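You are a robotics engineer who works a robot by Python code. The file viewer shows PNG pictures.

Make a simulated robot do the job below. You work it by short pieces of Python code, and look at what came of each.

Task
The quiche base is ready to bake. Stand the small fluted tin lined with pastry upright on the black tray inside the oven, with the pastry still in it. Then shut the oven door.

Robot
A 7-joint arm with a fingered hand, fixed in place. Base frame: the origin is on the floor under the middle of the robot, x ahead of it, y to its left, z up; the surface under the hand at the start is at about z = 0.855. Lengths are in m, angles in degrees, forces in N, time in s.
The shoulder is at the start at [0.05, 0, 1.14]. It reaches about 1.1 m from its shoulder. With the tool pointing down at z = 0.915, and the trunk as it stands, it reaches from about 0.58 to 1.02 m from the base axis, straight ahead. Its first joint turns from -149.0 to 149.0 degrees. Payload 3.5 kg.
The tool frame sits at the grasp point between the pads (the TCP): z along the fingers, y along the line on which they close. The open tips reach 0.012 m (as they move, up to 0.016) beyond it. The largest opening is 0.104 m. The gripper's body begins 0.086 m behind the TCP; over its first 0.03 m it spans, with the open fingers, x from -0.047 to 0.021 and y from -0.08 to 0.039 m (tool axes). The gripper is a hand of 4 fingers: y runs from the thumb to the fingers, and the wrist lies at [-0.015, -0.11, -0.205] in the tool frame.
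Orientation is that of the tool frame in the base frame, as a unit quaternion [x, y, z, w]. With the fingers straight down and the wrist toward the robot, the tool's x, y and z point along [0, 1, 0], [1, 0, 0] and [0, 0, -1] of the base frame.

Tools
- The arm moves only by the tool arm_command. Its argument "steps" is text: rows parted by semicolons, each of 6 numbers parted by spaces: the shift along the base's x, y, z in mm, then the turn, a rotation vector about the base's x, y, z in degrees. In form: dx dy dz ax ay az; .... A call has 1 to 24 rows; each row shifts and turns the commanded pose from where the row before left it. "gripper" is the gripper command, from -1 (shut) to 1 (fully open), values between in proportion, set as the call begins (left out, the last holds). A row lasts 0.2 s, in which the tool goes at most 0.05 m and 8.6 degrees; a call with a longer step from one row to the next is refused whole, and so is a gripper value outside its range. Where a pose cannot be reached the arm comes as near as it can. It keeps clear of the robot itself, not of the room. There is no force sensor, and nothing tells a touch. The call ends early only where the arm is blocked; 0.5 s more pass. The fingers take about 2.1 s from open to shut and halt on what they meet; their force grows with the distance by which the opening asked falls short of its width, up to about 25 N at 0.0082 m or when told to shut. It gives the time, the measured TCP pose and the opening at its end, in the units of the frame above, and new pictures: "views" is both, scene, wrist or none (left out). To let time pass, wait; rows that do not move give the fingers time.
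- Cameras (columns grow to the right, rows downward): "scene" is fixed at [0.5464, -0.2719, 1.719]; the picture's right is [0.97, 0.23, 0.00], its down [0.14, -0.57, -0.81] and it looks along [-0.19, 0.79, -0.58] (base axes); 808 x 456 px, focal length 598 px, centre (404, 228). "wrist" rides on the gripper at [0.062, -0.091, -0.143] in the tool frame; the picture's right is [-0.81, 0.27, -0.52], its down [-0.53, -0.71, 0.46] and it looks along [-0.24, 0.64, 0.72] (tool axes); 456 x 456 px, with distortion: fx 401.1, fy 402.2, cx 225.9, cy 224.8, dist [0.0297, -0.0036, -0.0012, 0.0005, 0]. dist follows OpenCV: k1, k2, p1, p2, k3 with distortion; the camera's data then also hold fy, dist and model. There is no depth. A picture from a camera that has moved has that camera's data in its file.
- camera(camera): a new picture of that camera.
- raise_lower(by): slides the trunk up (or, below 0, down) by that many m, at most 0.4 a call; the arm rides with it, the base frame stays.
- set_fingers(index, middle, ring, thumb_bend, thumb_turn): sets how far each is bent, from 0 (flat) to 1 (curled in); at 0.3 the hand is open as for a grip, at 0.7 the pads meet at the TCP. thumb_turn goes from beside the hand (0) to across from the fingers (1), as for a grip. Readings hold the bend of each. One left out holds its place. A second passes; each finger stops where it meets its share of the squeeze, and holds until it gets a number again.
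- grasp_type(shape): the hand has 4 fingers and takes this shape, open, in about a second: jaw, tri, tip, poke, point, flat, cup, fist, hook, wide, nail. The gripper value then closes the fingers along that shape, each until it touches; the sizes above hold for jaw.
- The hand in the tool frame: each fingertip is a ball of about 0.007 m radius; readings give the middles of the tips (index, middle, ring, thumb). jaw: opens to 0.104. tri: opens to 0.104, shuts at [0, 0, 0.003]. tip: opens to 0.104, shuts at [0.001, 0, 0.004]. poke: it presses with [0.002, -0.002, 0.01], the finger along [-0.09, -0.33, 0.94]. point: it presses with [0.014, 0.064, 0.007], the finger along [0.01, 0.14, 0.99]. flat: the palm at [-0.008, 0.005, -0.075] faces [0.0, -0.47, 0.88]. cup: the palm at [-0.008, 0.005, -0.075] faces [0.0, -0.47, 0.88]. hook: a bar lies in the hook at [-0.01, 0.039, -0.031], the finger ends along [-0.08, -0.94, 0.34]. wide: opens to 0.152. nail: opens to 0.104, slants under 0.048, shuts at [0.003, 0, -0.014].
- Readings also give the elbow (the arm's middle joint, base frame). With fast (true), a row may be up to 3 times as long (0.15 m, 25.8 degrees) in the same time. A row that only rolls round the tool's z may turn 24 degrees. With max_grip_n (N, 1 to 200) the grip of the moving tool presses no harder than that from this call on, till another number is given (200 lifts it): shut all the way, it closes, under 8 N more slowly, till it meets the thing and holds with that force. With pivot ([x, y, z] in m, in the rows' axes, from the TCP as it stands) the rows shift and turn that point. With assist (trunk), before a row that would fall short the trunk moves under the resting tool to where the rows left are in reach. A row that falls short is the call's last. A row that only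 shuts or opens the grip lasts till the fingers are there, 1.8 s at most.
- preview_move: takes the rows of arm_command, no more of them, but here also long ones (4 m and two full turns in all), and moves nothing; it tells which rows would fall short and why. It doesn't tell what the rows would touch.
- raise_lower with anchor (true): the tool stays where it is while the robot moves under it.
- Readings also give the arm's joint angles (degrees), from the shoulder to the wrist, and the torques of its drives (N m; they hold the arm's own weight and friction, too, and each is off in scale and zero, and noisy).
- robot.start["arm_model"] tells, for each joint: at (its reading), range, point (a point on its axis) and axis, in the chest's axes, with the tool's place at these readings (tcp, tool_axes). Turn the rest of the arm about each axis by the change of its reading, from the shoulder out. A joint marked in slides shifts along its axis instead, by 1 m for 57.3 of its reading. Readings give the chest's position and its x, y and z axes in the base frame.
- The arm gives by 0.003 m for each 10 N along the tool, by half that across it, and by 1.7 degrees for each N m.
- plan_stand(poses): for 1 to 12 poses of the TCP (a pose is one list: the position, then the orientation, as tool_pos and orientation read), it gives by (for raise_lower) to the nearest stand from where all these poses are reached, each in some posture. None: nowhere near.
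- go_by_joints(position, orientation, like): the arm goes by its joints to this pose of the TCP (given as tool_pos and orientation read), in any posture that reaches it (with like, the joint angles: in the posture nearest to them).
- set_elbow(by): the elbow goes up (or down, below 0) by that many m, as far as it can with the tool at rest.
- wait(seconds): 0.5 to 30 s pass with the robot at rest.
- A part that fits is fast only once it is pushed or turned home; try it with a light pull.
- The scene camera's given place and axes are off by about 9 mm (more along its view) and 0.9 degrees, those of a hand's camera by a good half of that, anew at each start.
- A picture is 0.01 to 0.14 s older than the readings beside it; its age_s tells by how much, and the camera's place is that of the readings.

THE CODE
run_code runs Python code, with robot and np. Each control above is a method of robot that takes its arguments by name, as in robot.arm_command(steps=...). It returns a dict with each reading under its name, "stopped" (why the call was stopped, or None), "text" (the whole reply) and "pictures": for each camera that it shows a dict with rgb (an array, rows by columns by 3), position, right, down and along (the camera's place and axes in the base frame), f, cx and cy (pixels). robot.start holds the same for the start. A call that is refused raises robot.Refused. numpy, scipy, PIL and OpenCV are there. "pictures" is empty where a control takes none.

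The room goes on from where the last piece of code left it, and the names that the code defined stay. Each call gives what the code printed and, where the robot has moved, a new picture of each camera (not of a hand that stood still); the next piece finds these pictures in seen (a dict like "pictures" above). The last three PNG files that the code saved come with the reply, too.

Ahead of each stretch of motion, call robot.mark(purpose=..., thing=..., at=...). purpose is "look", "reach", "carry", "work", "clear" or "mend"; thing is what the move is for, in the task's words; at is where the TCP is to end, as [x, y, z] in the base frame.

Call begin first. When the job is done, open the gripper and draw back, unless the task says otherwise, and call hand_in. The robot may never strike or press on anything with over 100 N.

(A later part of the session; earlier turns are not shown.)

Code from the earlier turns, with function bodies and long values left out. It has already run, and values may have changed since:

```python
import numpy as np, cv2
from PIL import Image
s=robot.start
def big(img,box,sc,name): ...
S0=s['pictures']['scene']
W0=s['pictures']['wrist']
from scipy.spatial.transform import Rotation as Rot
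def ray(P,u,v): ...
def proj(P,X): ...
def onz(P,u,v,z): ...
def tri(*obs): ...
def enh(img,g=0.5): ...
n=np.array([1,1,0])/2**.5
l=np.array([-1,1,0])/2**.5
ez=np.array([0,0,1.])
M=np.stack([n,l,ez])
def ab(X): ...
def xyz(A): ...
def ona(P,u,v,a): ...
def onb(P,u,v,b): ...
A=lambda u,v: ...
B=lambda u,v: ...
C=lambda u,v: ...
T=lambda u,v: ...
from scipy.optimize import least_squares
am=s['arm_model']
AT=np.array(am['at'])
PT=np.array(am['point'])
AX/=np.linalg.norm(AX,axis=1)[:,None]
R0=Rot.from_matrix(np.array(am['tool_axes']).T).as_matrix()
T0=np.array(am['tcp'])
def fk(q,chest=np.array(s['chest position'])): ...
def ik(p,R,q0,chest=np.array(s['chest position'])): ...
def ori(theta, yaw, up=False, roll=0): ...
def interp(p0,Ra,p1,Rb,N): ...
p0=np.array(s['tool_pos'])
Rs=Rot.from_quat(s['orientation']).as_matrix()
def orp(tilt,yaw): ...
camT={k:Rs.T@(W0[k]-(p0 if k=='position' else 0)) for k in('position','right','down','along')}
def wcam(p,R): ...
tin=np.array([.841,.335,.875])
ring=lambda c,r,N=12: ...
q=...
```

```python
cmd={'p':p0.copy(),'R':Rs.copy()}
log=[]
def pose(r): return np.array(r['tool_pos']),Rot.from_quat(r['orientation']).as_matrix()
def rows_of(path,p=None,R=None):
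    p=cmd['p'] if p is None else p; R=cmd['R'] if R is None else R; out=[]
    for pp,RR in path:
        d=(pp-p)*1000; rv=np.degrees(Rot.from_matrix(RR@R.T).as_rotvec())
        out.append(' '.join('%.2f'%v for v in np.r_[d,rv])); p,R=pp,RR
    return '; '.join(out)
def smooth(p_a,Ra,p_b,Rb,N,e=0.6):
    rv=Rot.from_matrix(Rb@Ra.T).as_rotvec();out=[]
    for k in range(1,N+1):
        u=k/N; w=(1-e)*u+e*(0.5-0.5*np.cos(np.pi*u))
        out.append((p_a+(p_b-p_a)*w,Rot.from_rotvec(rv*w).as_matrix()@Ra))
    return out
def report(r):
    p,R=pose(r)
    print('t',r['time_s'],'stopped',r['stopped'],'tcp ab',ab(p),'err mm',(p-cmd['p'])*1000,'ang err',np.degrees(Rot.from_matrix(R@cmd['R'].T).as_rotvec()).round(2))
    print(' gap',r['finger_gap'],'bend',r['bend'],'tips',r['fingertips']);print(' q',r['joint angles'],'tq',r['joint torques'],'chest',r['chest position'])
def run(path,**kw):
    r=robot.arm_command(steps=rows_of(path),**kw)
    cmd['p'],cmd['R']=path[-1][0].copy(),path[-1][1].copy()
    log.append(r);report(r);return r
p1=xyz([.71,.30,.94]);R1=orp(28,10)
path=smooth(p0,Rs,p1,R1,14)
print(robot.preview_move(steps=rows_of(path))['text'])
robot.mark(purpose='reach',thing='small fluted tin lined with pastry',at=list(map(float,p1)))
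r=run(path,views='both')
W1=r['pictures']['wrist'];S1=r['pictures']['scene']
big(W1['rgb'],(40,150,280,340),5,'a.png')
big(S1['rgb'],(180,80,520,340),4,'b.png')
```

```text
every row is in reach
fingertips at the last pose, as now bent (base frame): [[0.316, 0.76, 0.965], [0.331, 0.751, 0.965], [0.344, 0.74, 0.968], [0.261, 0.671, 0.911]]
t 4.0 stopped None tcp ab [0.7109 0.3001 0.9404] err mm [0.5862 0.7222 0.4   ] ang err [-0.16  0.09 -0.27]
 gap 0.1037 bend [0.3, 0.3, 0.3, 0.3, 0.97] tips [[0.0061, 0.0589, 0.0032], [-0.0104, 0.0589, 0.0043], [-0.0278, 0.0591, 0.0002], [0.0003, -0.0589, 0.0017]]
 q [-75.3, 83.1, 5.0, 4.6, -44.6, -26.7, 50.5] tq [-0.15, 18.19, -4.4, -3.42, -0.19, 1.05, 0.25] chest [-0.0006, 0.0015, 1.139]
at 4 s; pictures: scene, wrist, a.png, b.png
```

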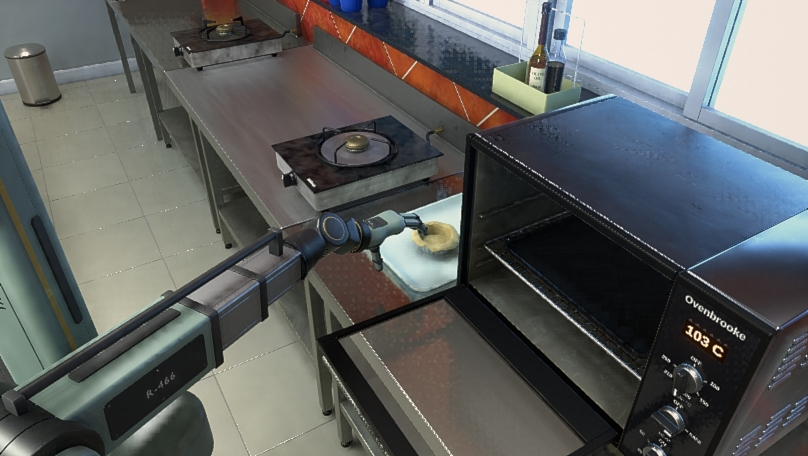

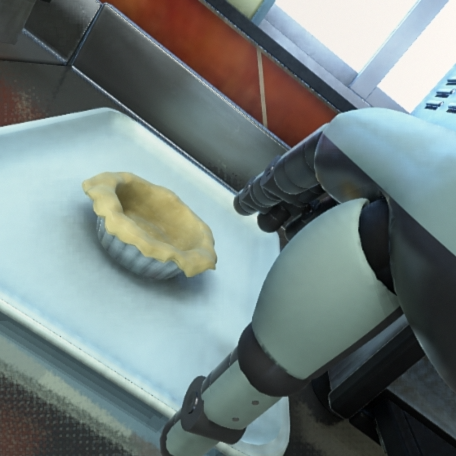

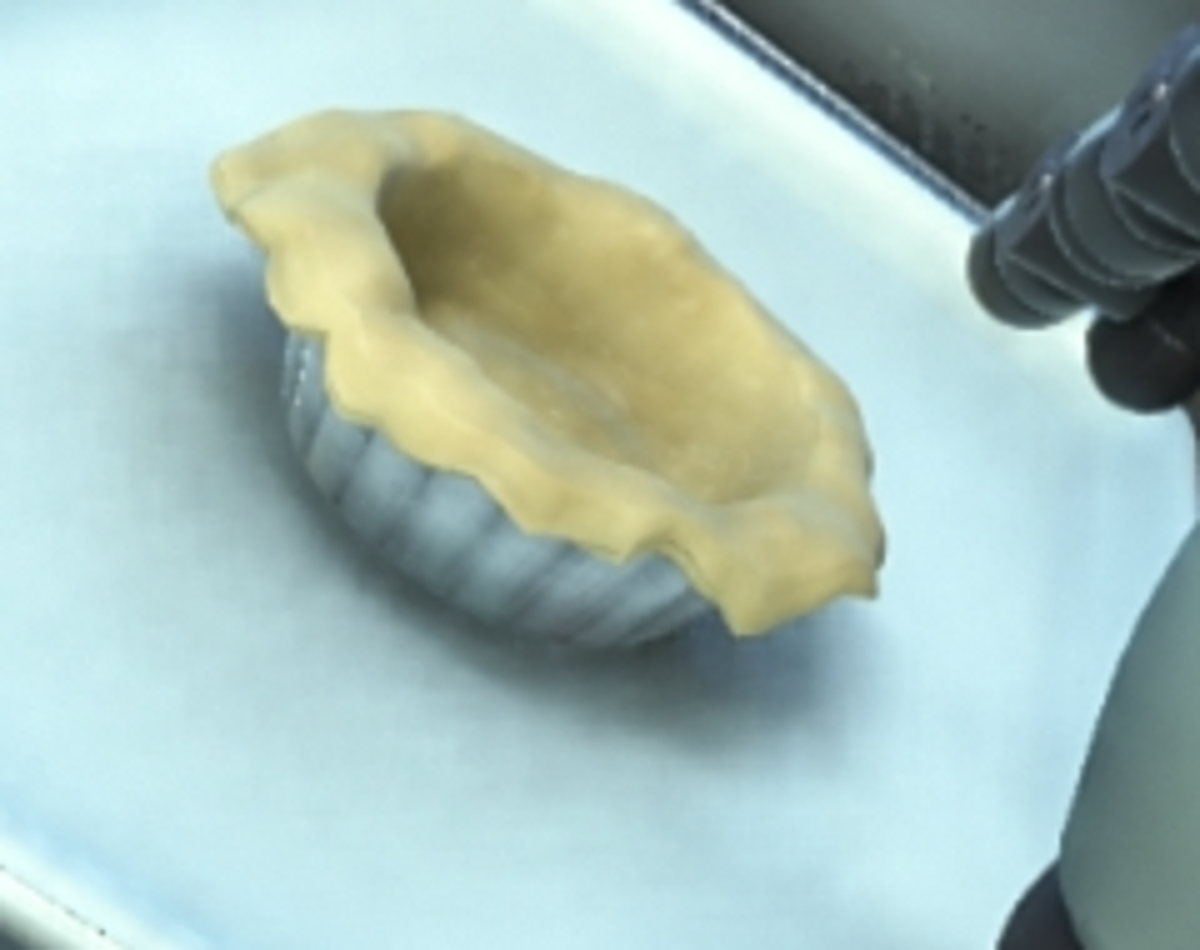

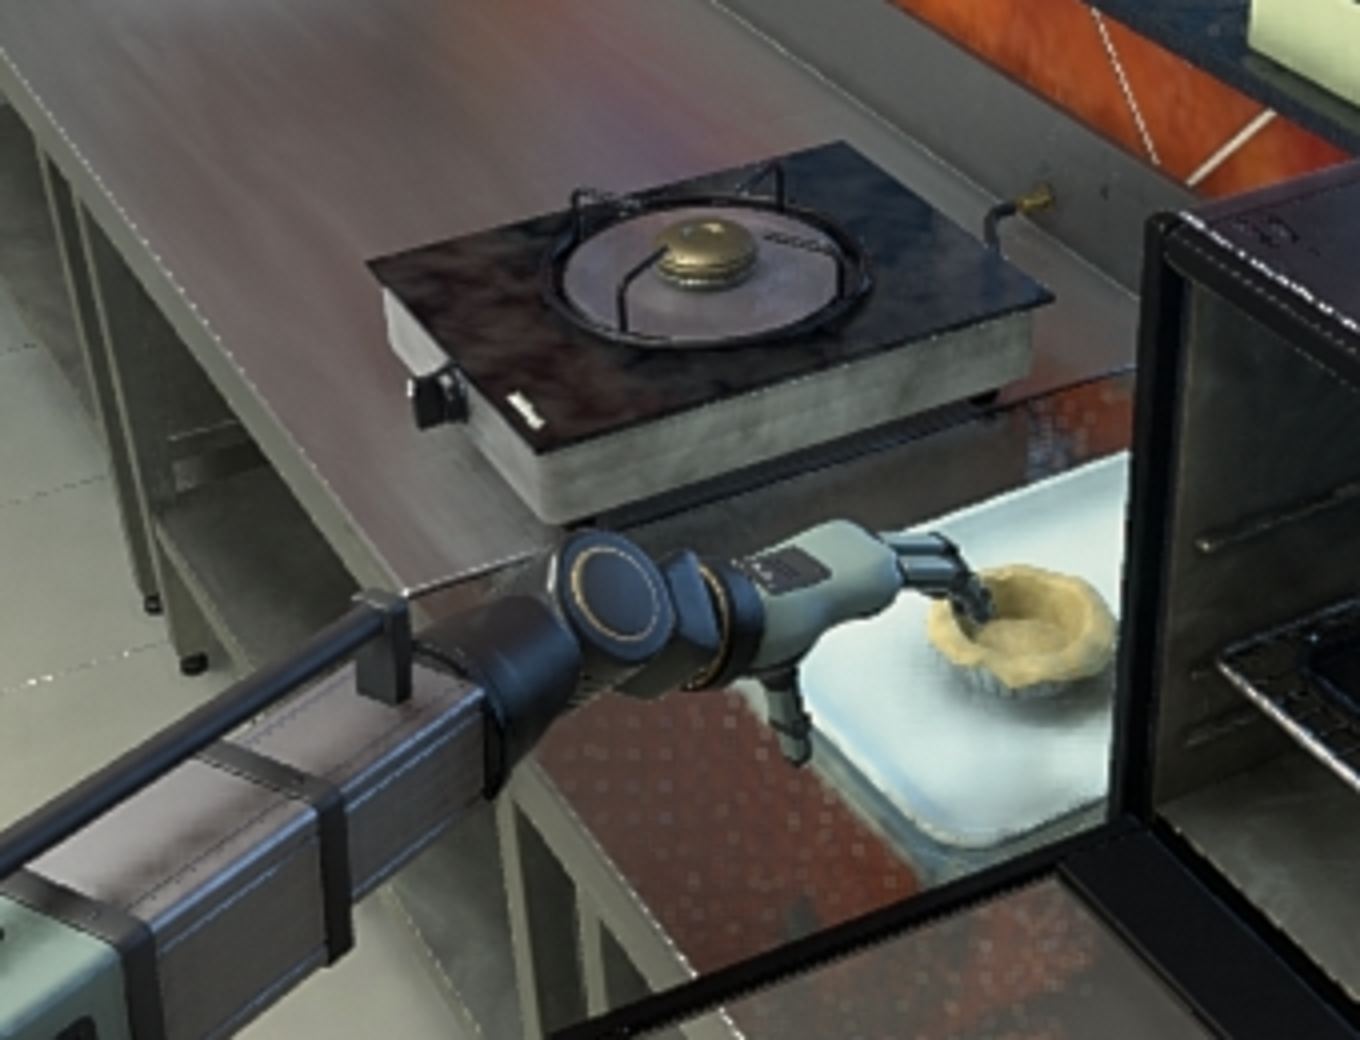

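```python
from PIL import ImageDraw
def over(P,box,sc,name,pts=(),lines=(),g=1.0):
    x0,y0,x1,y1=box
    im=Image.fromarray(enh(P['rgb'],g)[y0:y1,x0:x1]).resize(((x1-x0)*sc,(y1-y0)*sc),Image.BICUBIC);d=ImageDraw.Draw(im)
    for X,rad,col in pts:
        uv=proj(P,X)[0]; rr=max(2,rad*P['f']/((X-P['position'])@P['along'])*sc)
        u,v=(uv-[x0,y0])*sc; d.ellipse([u-rr,v-rr,u+rr,v+rr],outline=col)
    for L,col in lines:
        uv=(proj(P,np.array(L))-[x0,y0])*sc; d.line([tuple(a) for a in uv],fill=col)
    im.save(name)
def tips(r):
    p,R=pose(r); return [p+R@np.array(t) for t in r['fingertips']]
r1=r
over(S1,(350,195,470,290),10,'a.png',pts=[(t,.007,'red') for t in tips(r1)],g=.7)
over(W1,(130,150,330,456),4,'b.png',pts=[(t,.007,'red') for t in tips(r1)],g=.6)
over(S0,(280,0,410,90),10,'c.png',pts=[(t,.007,'red') for t in tips(s)],g=.7)
```

```text
at 4 s; pictures: a.png, b.png, c.png
```

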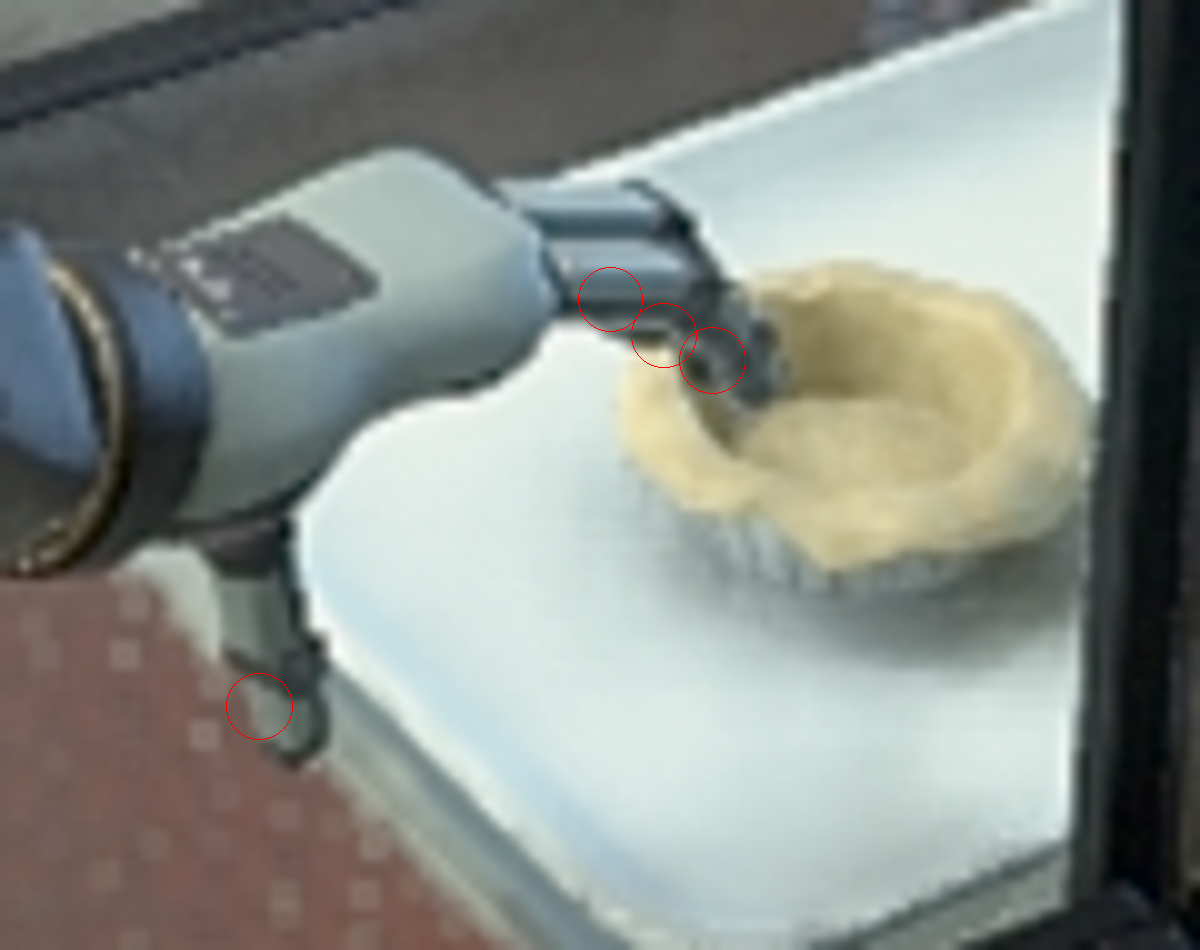

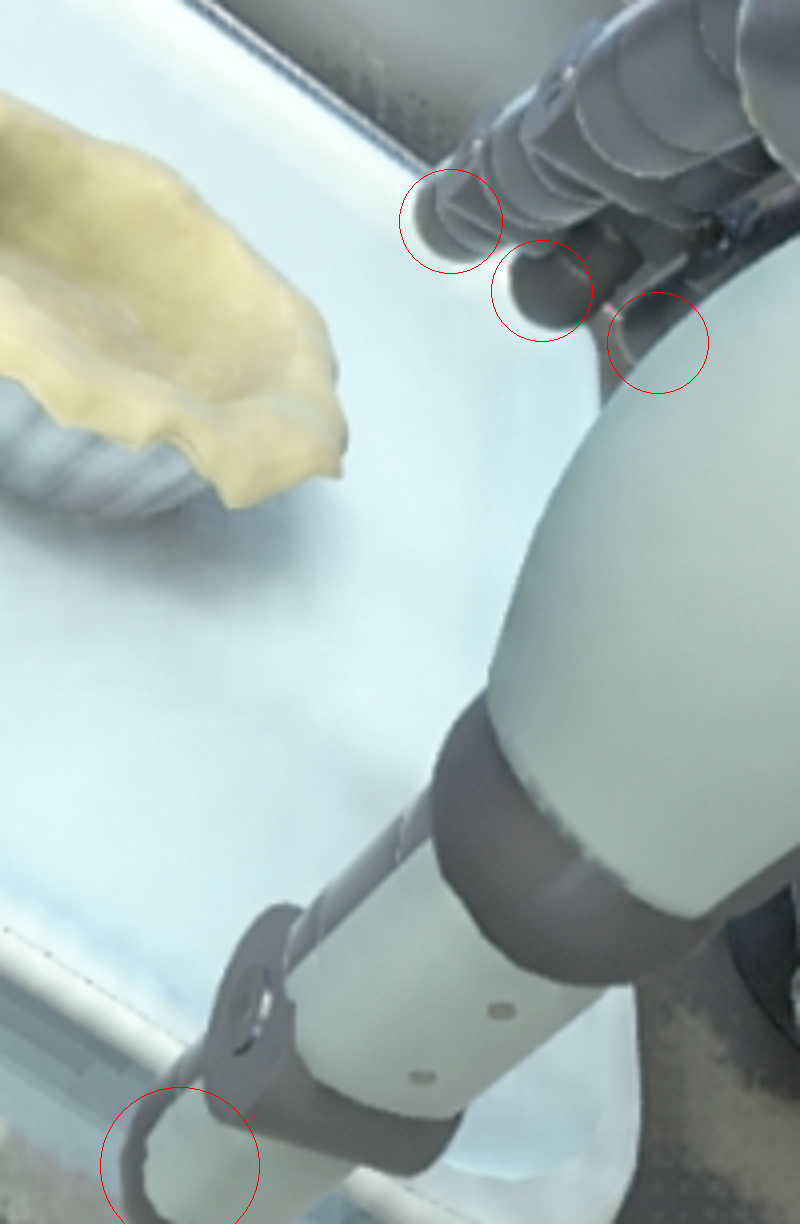

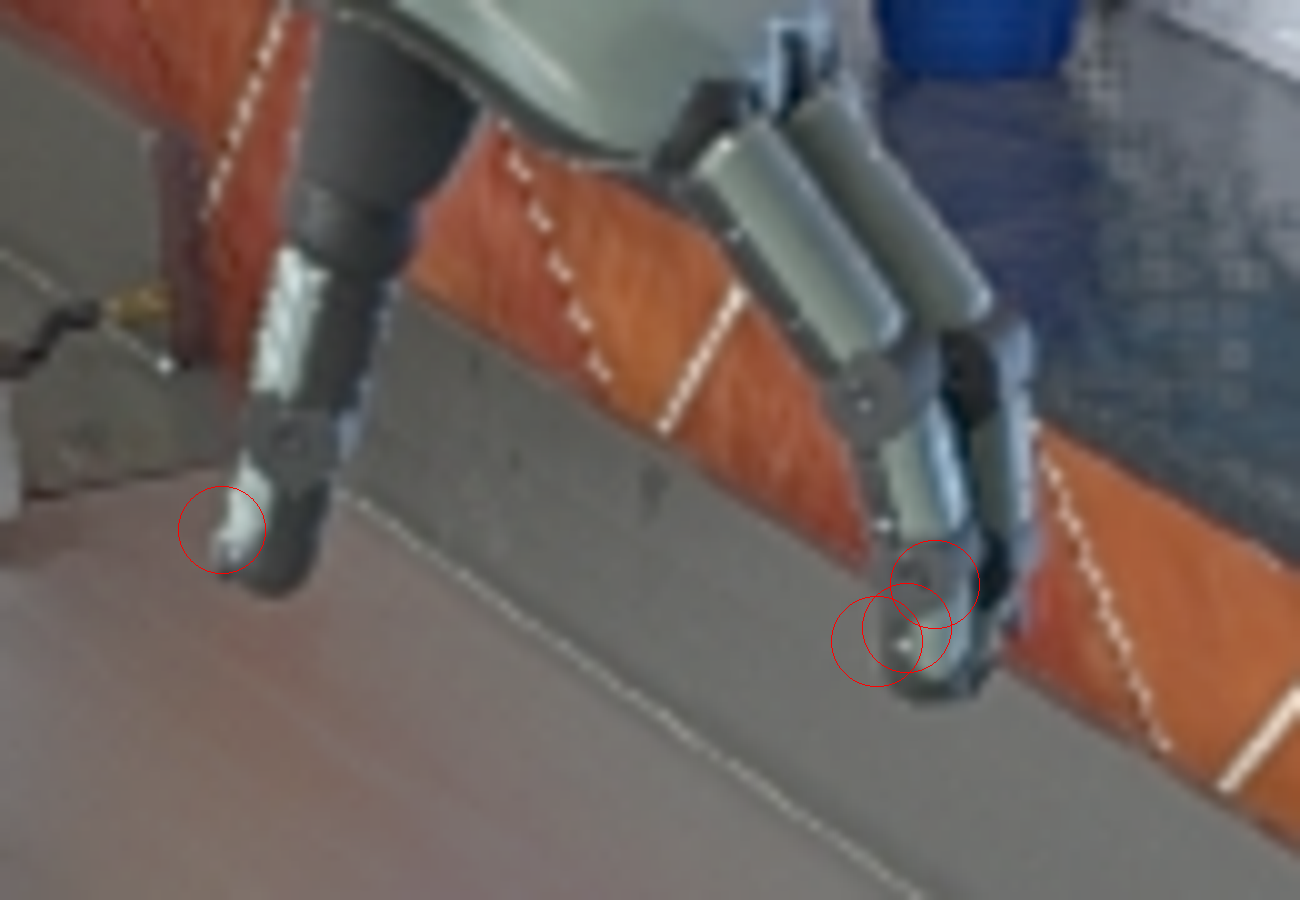

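```python
big(enh(W1['rgb'],.6),(0,0,456,456),3,'a.png')
big(enh(S0['rgb'],.7),(400,205,470,270),16,'b.png')
big(enh(S1['rgb'],.6),(400,40,640,200),6,'c.png')
```

```text
at 4 s; pictures: a.png, b.png, c.png
```

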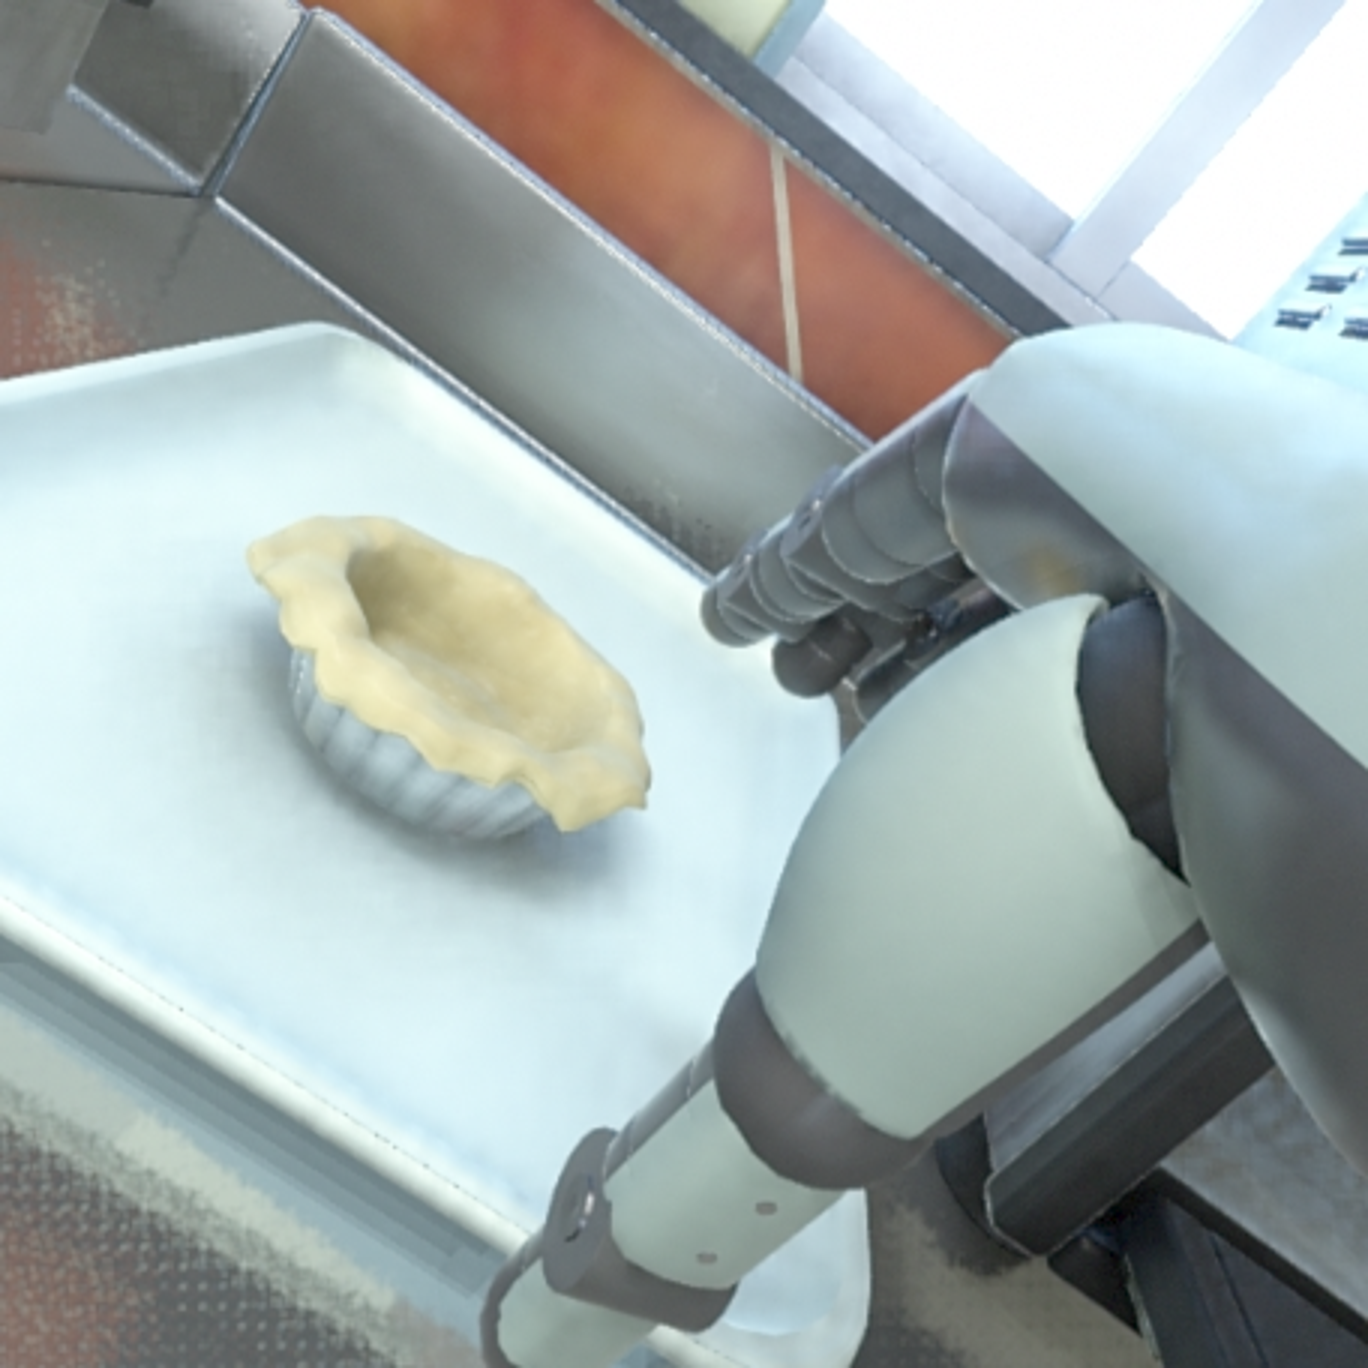

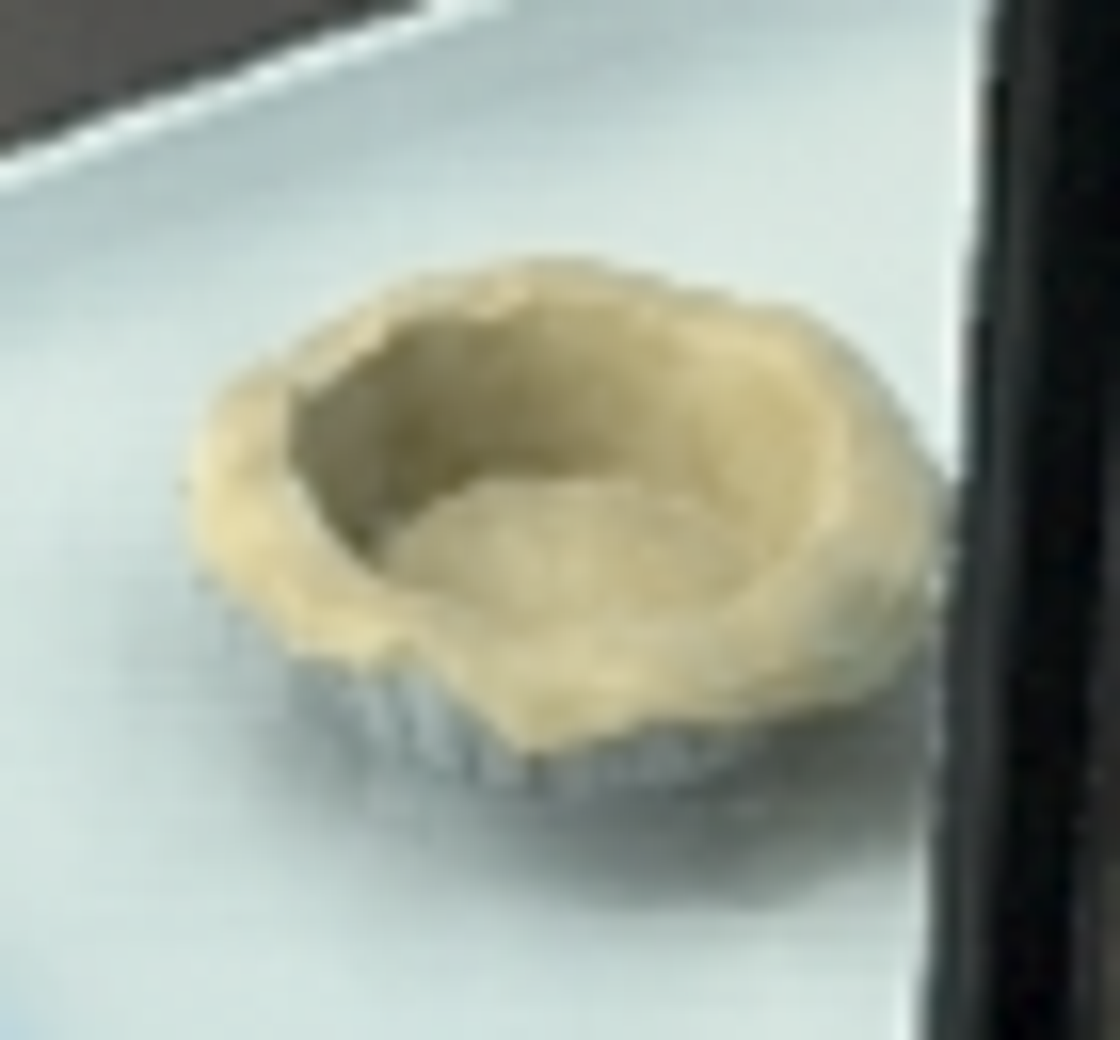

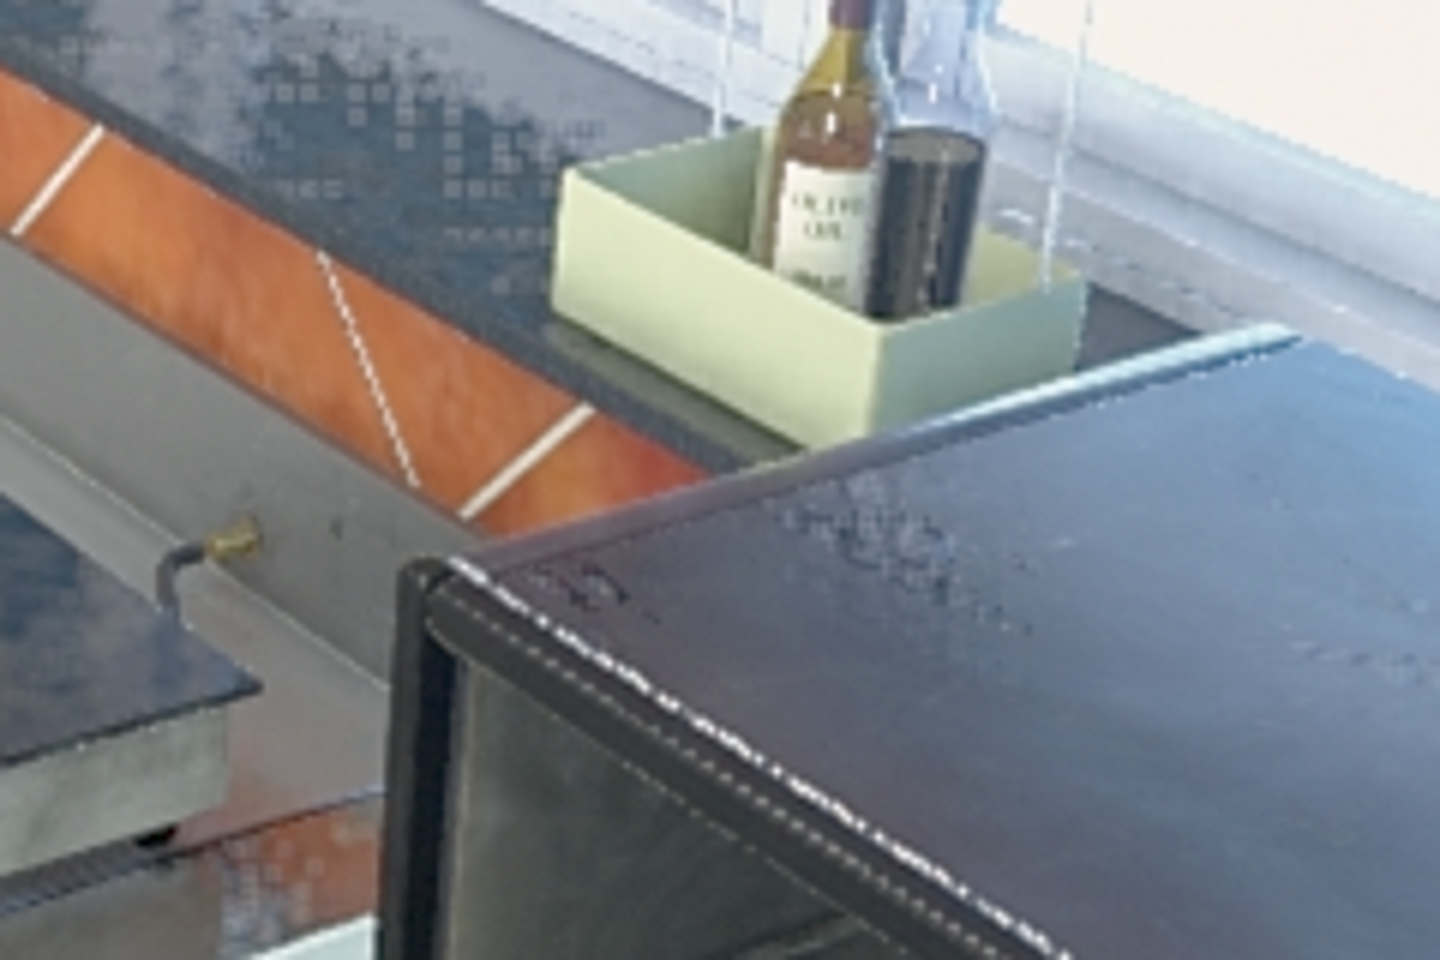

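```python
def corr(P,x,Rt=None):
    # x: 3 shift, 3 rotvec ; in base frame for scene, tool frame for wrist
    Q=dict(P); t=x[:3]; rv=x[3:6]
    if Rt is not None: t=Rt@t; rv=Rt@rv
    Rr=Rot.from_rotvec(rv).as_matrix()
    Q['position']=P['position']+t
    for k in('right','down','along'): Q[k]=Rr@P[k]
    return Q
views={'S':(S0,None),'W0':(W0,pose(s)[1]),'W1':(W1,pose(r1)[1])}
z3=lambda u,v:(u/3,v/3); Sz=lambda u,v:(400+u/6,40+v/6); S16=lambda u,v:(400+u/16,205+v/16); W5=lambda u,v:(40+u/5,150+v/5)
known=[('S',tips(s)[3],(280+268/10,550/10),.7),('S',tips(s)[2],(280+925/10,655/10),1),
 ('S',tips(r1)[3],(350+293/10,195+728/10),.7),('S',tips(r1)[2],(350+750/10,195+378/10),1),
 ('W1',tips(r1)[0],(130+463/4,150+212/4),1.2),('W1',tips(r1)[1],(130+560/4,150+280/4),1.2),('W1',tips(r1)[3],(130+200/4,150+1165/4),4)]
points={'ptip':[('S',S16(530,755),.7),('W1',W5(742,637),1)],'notch':[('S',S16(405,640),1),('W1',W5(660,545),1.5)],
 'stove':[('S',Sz(222,803),.7),('W1',z3(42,132),1)],'gL':[('S',B(618,103),.7),('W0',C(312,928),1)],'gR':[('S',B(1190,692),.7),('W0',C(1150,712),1)],
 'oBL':[('W0',C(135,822),1.5),('W1',z3(1040,1255),3)],'seam':[('S',Sz(465,572),1),('W0',C(635,105),1.5)]}
lines={'back':('l',[('W1',z3(220,203),1),('W1',z3(715,575),1),('S',Sz(0,420),1),('S',Sz(385,695),1)],[1.25,.855]),
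 'seamT':('n',[('W1',z3(0,181),1),('W1',z3(200,193),1),('S',(565/2,458/2),1),('S',Sz(380,793),1)],[.6,.855]),
 'edge':('l',[('S',B(90,0),.7),('S',B(650,740),.7),('W0',(10,452.5),1.5),('W0',(122.5,407.5),1.5)],[.56,.855]),
 'rack':('l',[('S',A(183,545),.5),('S',A(803,1075),.5),('W0',C(380,538),.7),('W0',C(960,460),.7)],[.82,1.008]),
 'trayfront':('l',[('S',A(350,620),.7),('S',A(720,920),.7),('W0',C(450,443),1),('W0',C(990,388),1)],[.84,1.02]),
 'top':('l',[('S',A(145,97),.5),('S',A(1352,875),.5),('W0',C(640,103),1),('W0',C(1290,120),1)],[.8,1.24]),
 'vert':('z',[('S',Sz(398,600),.7),('S',(457,284),.7)],[.8,.18])}
def solve():
    pk=list(points);lk=list(lines)
    x0=np.r_[np.zeros(13),np.concatenate([tri(*[(views[v][0],*uv) for v,uv,_ in points[k]])[0] for k in pk]),np.concatenate([lines[k][2] for k in lk])]
    def f(x):
        cams={k:corr(P,x[:6] if Rt is None else x[6:12],Rt) for k,(P,Rt) in views.items()}
        res=[x[:3]/.007,x[3:6]/np.radians(.6),x[6:9]/.003,x[9:12]/np.radians(.35),[x[12]/.03]]
        for v,X,uv,sg in known: res.append((proj(cams[v],X)[0]-uv)/sg)
        for i,k in enumerate(pk):
            for v,uv,sg in points[k]: res.append((proj(cams[v],x[13+3*i:16+3*i])[0]-uv)/sg)
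        o0=13+3*len(pk);Ry=Rot.from_rotvec([0,0,x[12]]).as_matrix()
        for i,k in enumerate(lk):
            c,obs,ini=lines[k];u,w=x[o0+2*i:o0+2*i+2]
            P_,D={'l':([u,0,w],l),'n':([0,u,w],n),'z':([u,w,0],ez)}[c];P_=Ry@xyz(P_);D=Ry@D
            res.append([(u-ini[0])/.3,(w-ini[1])/.3])
            for v,uv,sg in obs:
                o,d=ray(cams[v],*uv);N=np.cross(D,P_-o);N/=np.linalg.norm(N);res.append([d@N*cams[v]['f']/sg])
        return np.concatenate(res)
    sol=least_squares(f,x0,loss='soft_l1');x=sol.x
    print('cost',sol.cost,'scene',x[:3],np.degrees(x[3:6]),'wrist',x[6:9],np.degrees(x[9:12]),'yaw',np.degrees(x[12]))
    print(np.round(sol.fun,1))
    for i,k in enumerate(pk): print(k,ab(x[13+3*i:16+3*i]))
    o0=13+3*len(pk)
    for i,k in enumerate(lk): print(k,x[o0+2*i:o0+2*i+2])
    return x
X=solve()
SC=lambda P:corr(P,X[:6]); WC=lambda r:corr(r['pictures']['wrist'],X[6:12],pose(r)[1])
```

```text
cost 10.591379011029385 scene [-0.0004  0.0001 -0.0011] [0.2389 0.0312 0.4354] wrist [0.0011 0.0011 0.0042] [-0.0115 -0.187   0.32  ] yaw -0.04703188170447079
[-0.1  0.  -0.2  0.4  0.1  0.7  0.4  0.4  1.4 -0.  -0.5  0.9 -0.   0.1
 -0.3 -0.3  0.6  0.3 -0.2 -0.   0.4  0.3 -0.3 -0.7  0.1  0.1  0.6  0.1
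 -0.4 -0.   0.2 -0.1  0.7  0.  -0.3 -0.1 -0.2  0.   0.1 -0.1  0.   0.
 -0.1 -0.   0.   0.  -0.   3.6  0.4 -0.7 -0.6  0.  -0.  -0.   0.1 -0.3
  0.   0.6 -0.6 -0.3  0.3  0.   0.  -0.7  1.1  0.4 -0.5  0.  -0.   0.4
 -0.3 -1.3  1.6 -0.  -0.  -0.9  0.7  0.5 -0.7 -0.  -0.   0.3 -0.3  0.2
 -0.2 -0.   0.   0.1 -0.1 -0.4  0.6 -0.   0.   0.3 -0.3]
ptip [0.8095 0.3092 0.8821]
notch [0.7992 0.3271 0.8923]
stove [1.0171 0.6042 0.8773]
gL [0.7276 0.146  0.9124]
gR [ 0.7308 -0.2438  0.9045]
oBL [0.7806 0.1713 0.8825]
seam [0.7919 0.1615 1.2441]
back [1.1645 0.8581]
seamT [0.6009 0.8595]
edge [0.5645 0.8435]
rack [0.816  1.0052]
trayfront [0.8399 1.0156]
top [0.7909 1.2453]
vert [0.7889 0.1886]
at 4 s; pictures: none, as the robot has not moved
```

```python
Sc=SC(S0);W1c=WC(r1)
def circfit(obs,x0,fix={}):
    names=['a','b','z','r']
    def f(x):
        x=x.copy();res=[]
        for P,uv in obs:
            Xp=ab(onz(P,*uv,x[2])); sc=P['f']/np.linalg.norm(xyz(Xp)-P['position'])
            pr=proj(P,ring(x[:3],x[3],720)); res.append(np.min(np.linalg.norm(pr-uv,axis=1))*np.sign(np.hypot(*(Xp[:2]-x[:2]))-x[3]))
        for k,v in fix.items(): res.append((x[names.index(k)]-v[0])/v[1])
        return res
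    so=least_squares(f,x0,diff_step=1e-4);print(so.x,np.round(so.fun,1));return so.x
inner=[(W1c,W5(*p)) for p in[(378,205),(400,265),(420,320),(490,385),(570,440),(660,480),(730,505),(800,470),(815,410),(440,150),(560,195),(690,275)]]+[(Sc,S16(*p)) for p in[(292,420),(310,510),(380,575),(400,325),(530,295),(780,345),(845,450),(800,560),(700,610)]]
ci=circfit(inner,[.845,.345,.895,.04])
outer=[(W1c,W5(*p)) for p in[(212,170),(268,290),(335,400),(420,460),(530,530),(625,560),(745,635),(878,590),(865,450),(690,235),(450,115),(330,112)]]+[(Sc,S16(*p)) for p in[(190,500),(230,385),(400,285),(560,258),(800,305),(945,500),(890,690),(700,725),(310,650)]]
co=circfit(outer,[.845,.345,.89,.055])
foot=[(W1c,W5(*p)) for p in[(292,440),(320,495),(380,555),(450,605),(530,638),(600,648),(660,637)]]+[(Sc,S16(*p)) for p in[(420,765),(520,790),(620,792),(720,772)]]
cf=circfit(foot,[.845,.345,.862,.035],{'a':(ci[0],.002),'b':(ci[1],.002)})
floor=[(W1c,W5(*p)) for p in[(430,310),(510,335),(600,385),(650,450)]]+[(Sc,S16(*p)) for p in[(385,555),(450,490),(560,472),(680,490),(750,560)]]
cl=circfit(floor,[.845,.345,.87,.028],{'a':(ci[0],.002),'b':(ci[1],.002)})
cl_=lambda c:np.vstack([ring(c[:3],c[3],60),ring(c[:3],c[3],60)[:1]])
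L=[(cl_(ci),'red'),(cl_(co),'blue'),(cl_(cf),'green'),(cl_(cl),'black')]
over(W1c,(60,150,240,300),6,'a.png',lines=L);over(Sc,(400,205,470,270),14,'b.png',lines=L)
```

```text
[0.8452 0.3529 0.8932 0.0395] [-1.  -1.9  1.1  0.5  0.3 -0.4  1.2 -1.8  1.4  1.4 -1.3 -1.1  1.   0.5
  0.4  0.5  0.5  1.   0.3  0.4  0.4]
[0.8469 0.3534 0.8876 0.0596] [ 2.7 -1.4  1.9 -0.4 -1.2 -4.3  3.5  0.3 -1.2  2.2  1.  -2.5 -1.  -1.1
 -0.8 -0.4 -0.6 -2.6  1.9  0.1 -0.7]
[0.8453 0.3524 0.8589 0.0366] [-0.3  0.3  0.2  0.3 -0.1 -0.4  0.4  0.  -0.2 -0.2  0.1  0.  -0.3]
[0.8455 0.3536 0.8698 0.0278] [ 0.2 -0.5  0.7 -0.6 -0.1  0.1 -0.1  0.4  0.1  0.2  0.3]
at 4 s; pictures: a.png, b.png
```

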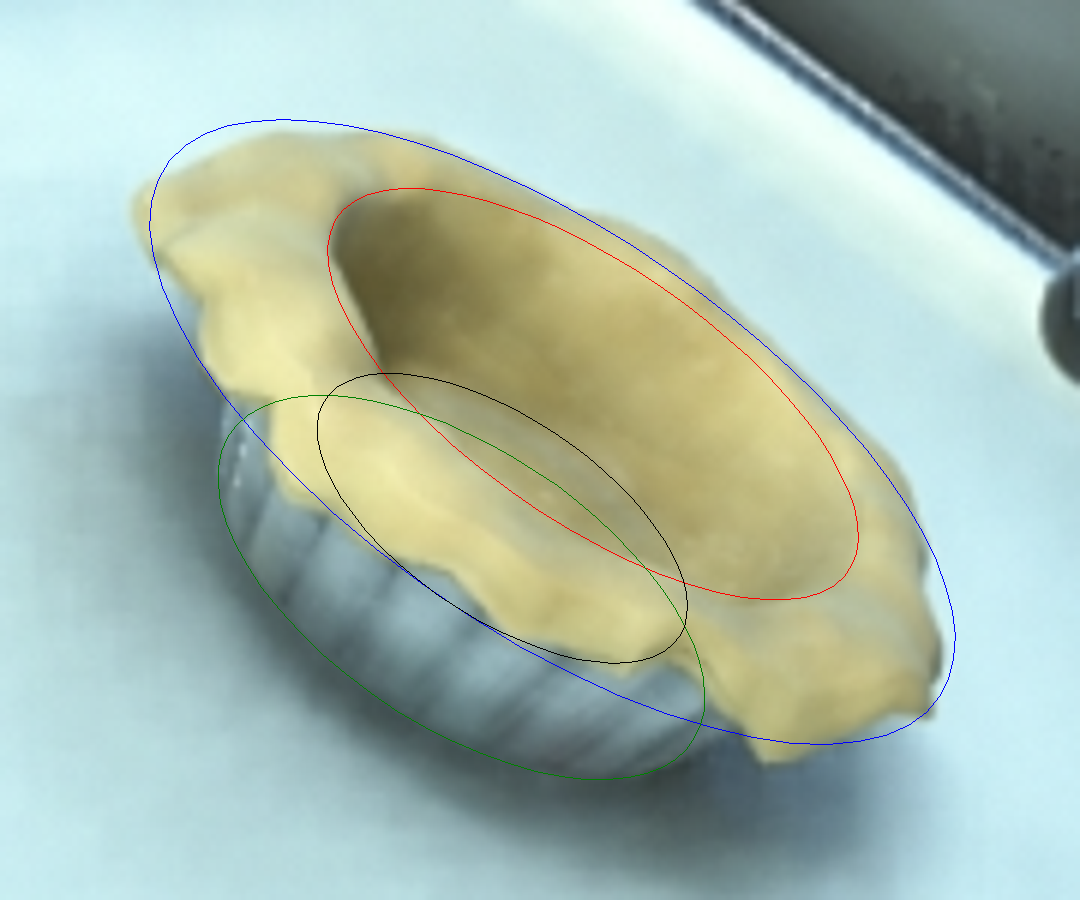

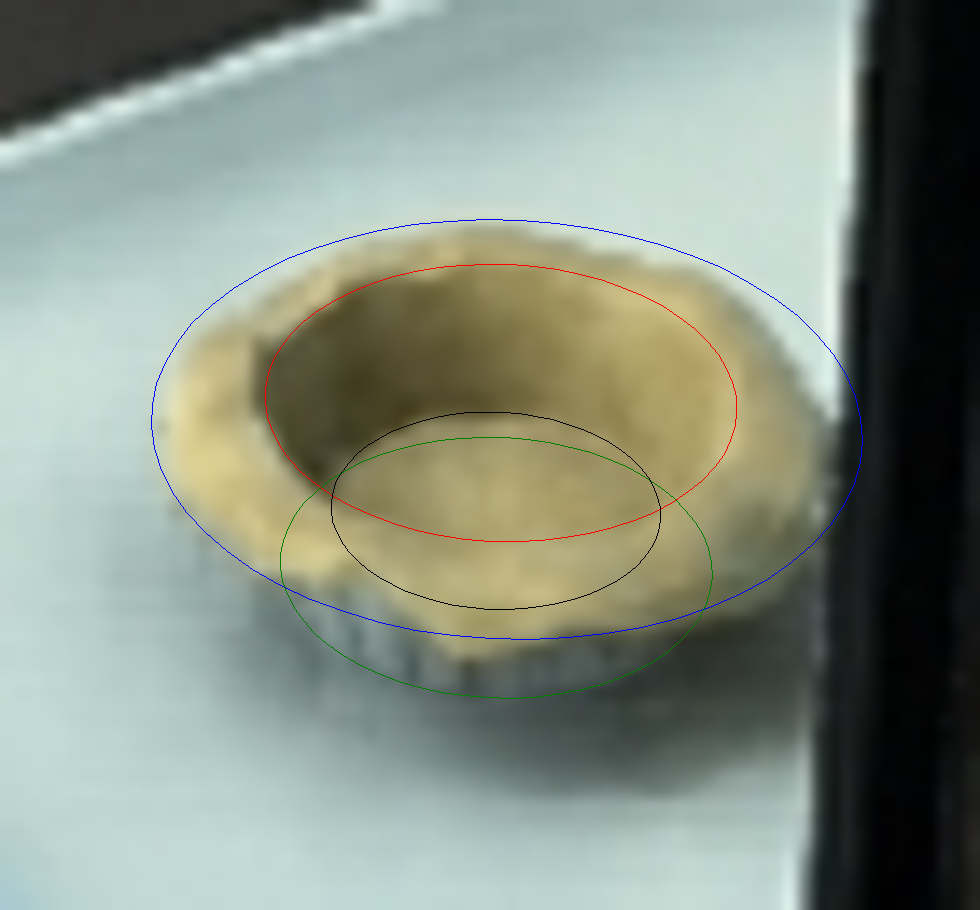

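```python
tc=np.array([.8453,.3527]);HD=23;TL=33
def radial(rr,z,lat=0,hd=None):
    h=np.radians(HD if hd is None else hd)
    return xyz([tc[0]-rr*np.cos(h)-lat*np.sin(h),tc[1]-rr*np.sin(h)+lat*np.cos(h),z])
Rg=orp(TL,HD);pg=radial(.0415,.8845,.001)
ppre=pg-Rg[:,2]*.032
robot.mark(purpose='reach',thing='small fluted tin lined with pastry',at=list(map(float,pg)))
r=robot.grasp_type(shape='tri');report(r)
r2=run(smooth(cmd['p'],cmd['R'],ppre,Rg,8),gripper=-0.28,views='both')
W2c=WC(r2);S2c=SC(r2['pictures']['scene'])
over(W2c,(60,150,400,456),4,'a.png',lines=L,pts=[(t,.007,'red') for t in tips(r2)],g=.7)
over(S2c,(360,180,470,280),10,'b.png',pts=[(t,.007,'red') for t in tips(r2)],g=.7)
print([ab(t) for t in tips(r2)])
```

```text
t 4.8 stopped None tcp ab [0.711  0.3002 0.9404] err mm [0.5862 0.8222 0.4   ] ang err [-0.06  0.05 -0.26]
 gap 0.1019 bend [0.31, 0.3, 0.93, 0.3, 0.97] tips [[0.0073, 0.0583, 0.003], [-0.009, 0.0593, 0.0036], [-0.0257, -0.007, -0.0525], [-0.0009, -0.0601, 0.0026]]
 q [-75.3, 83.1, 5.0, 4.6, -44.7, -26.7, 50.5] tq [-1.05, 18.41, -4.53, -2.79, -0.27, 1.0, 0.21] chest [-0.0006, 0.0015, 1.139]
t 7.0 stopped None tcp ab [0.792  0.3292 0.9115] err mm [ 1.9814 -0.051   0.1625] ang err [ 0.14 -0.    0.  ]
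 gap 0.0388 bend [0.56, 0.56, 0.95, 0.55, 1.0] tips [[0.0092, 0.026, 0.004], [-0.0088, 0.0254, 0.0039], [-0.0249, -0.0072, -0.0558], [0.0009, -0.0273, 0.003]]
 q [-70.1, 79.7, 7.2, 6.8, -11.4, -9.7, 12.2] tq [-0.43, 19.97, -7.31, -4.77, 0.06, 1.47, 0.2] chest [-0.0005, 0.0016, 1.139]
[array([0.8105, 0.347 , 0.9224]), array([0.817 , 0.3302, 0.9221]), array([0.7682, 0.2919, 0.9543]), array([0.7721, 0.3217, 0.8941])]
at 7 s; pictures: scene, wrist, a.png, b.png
```

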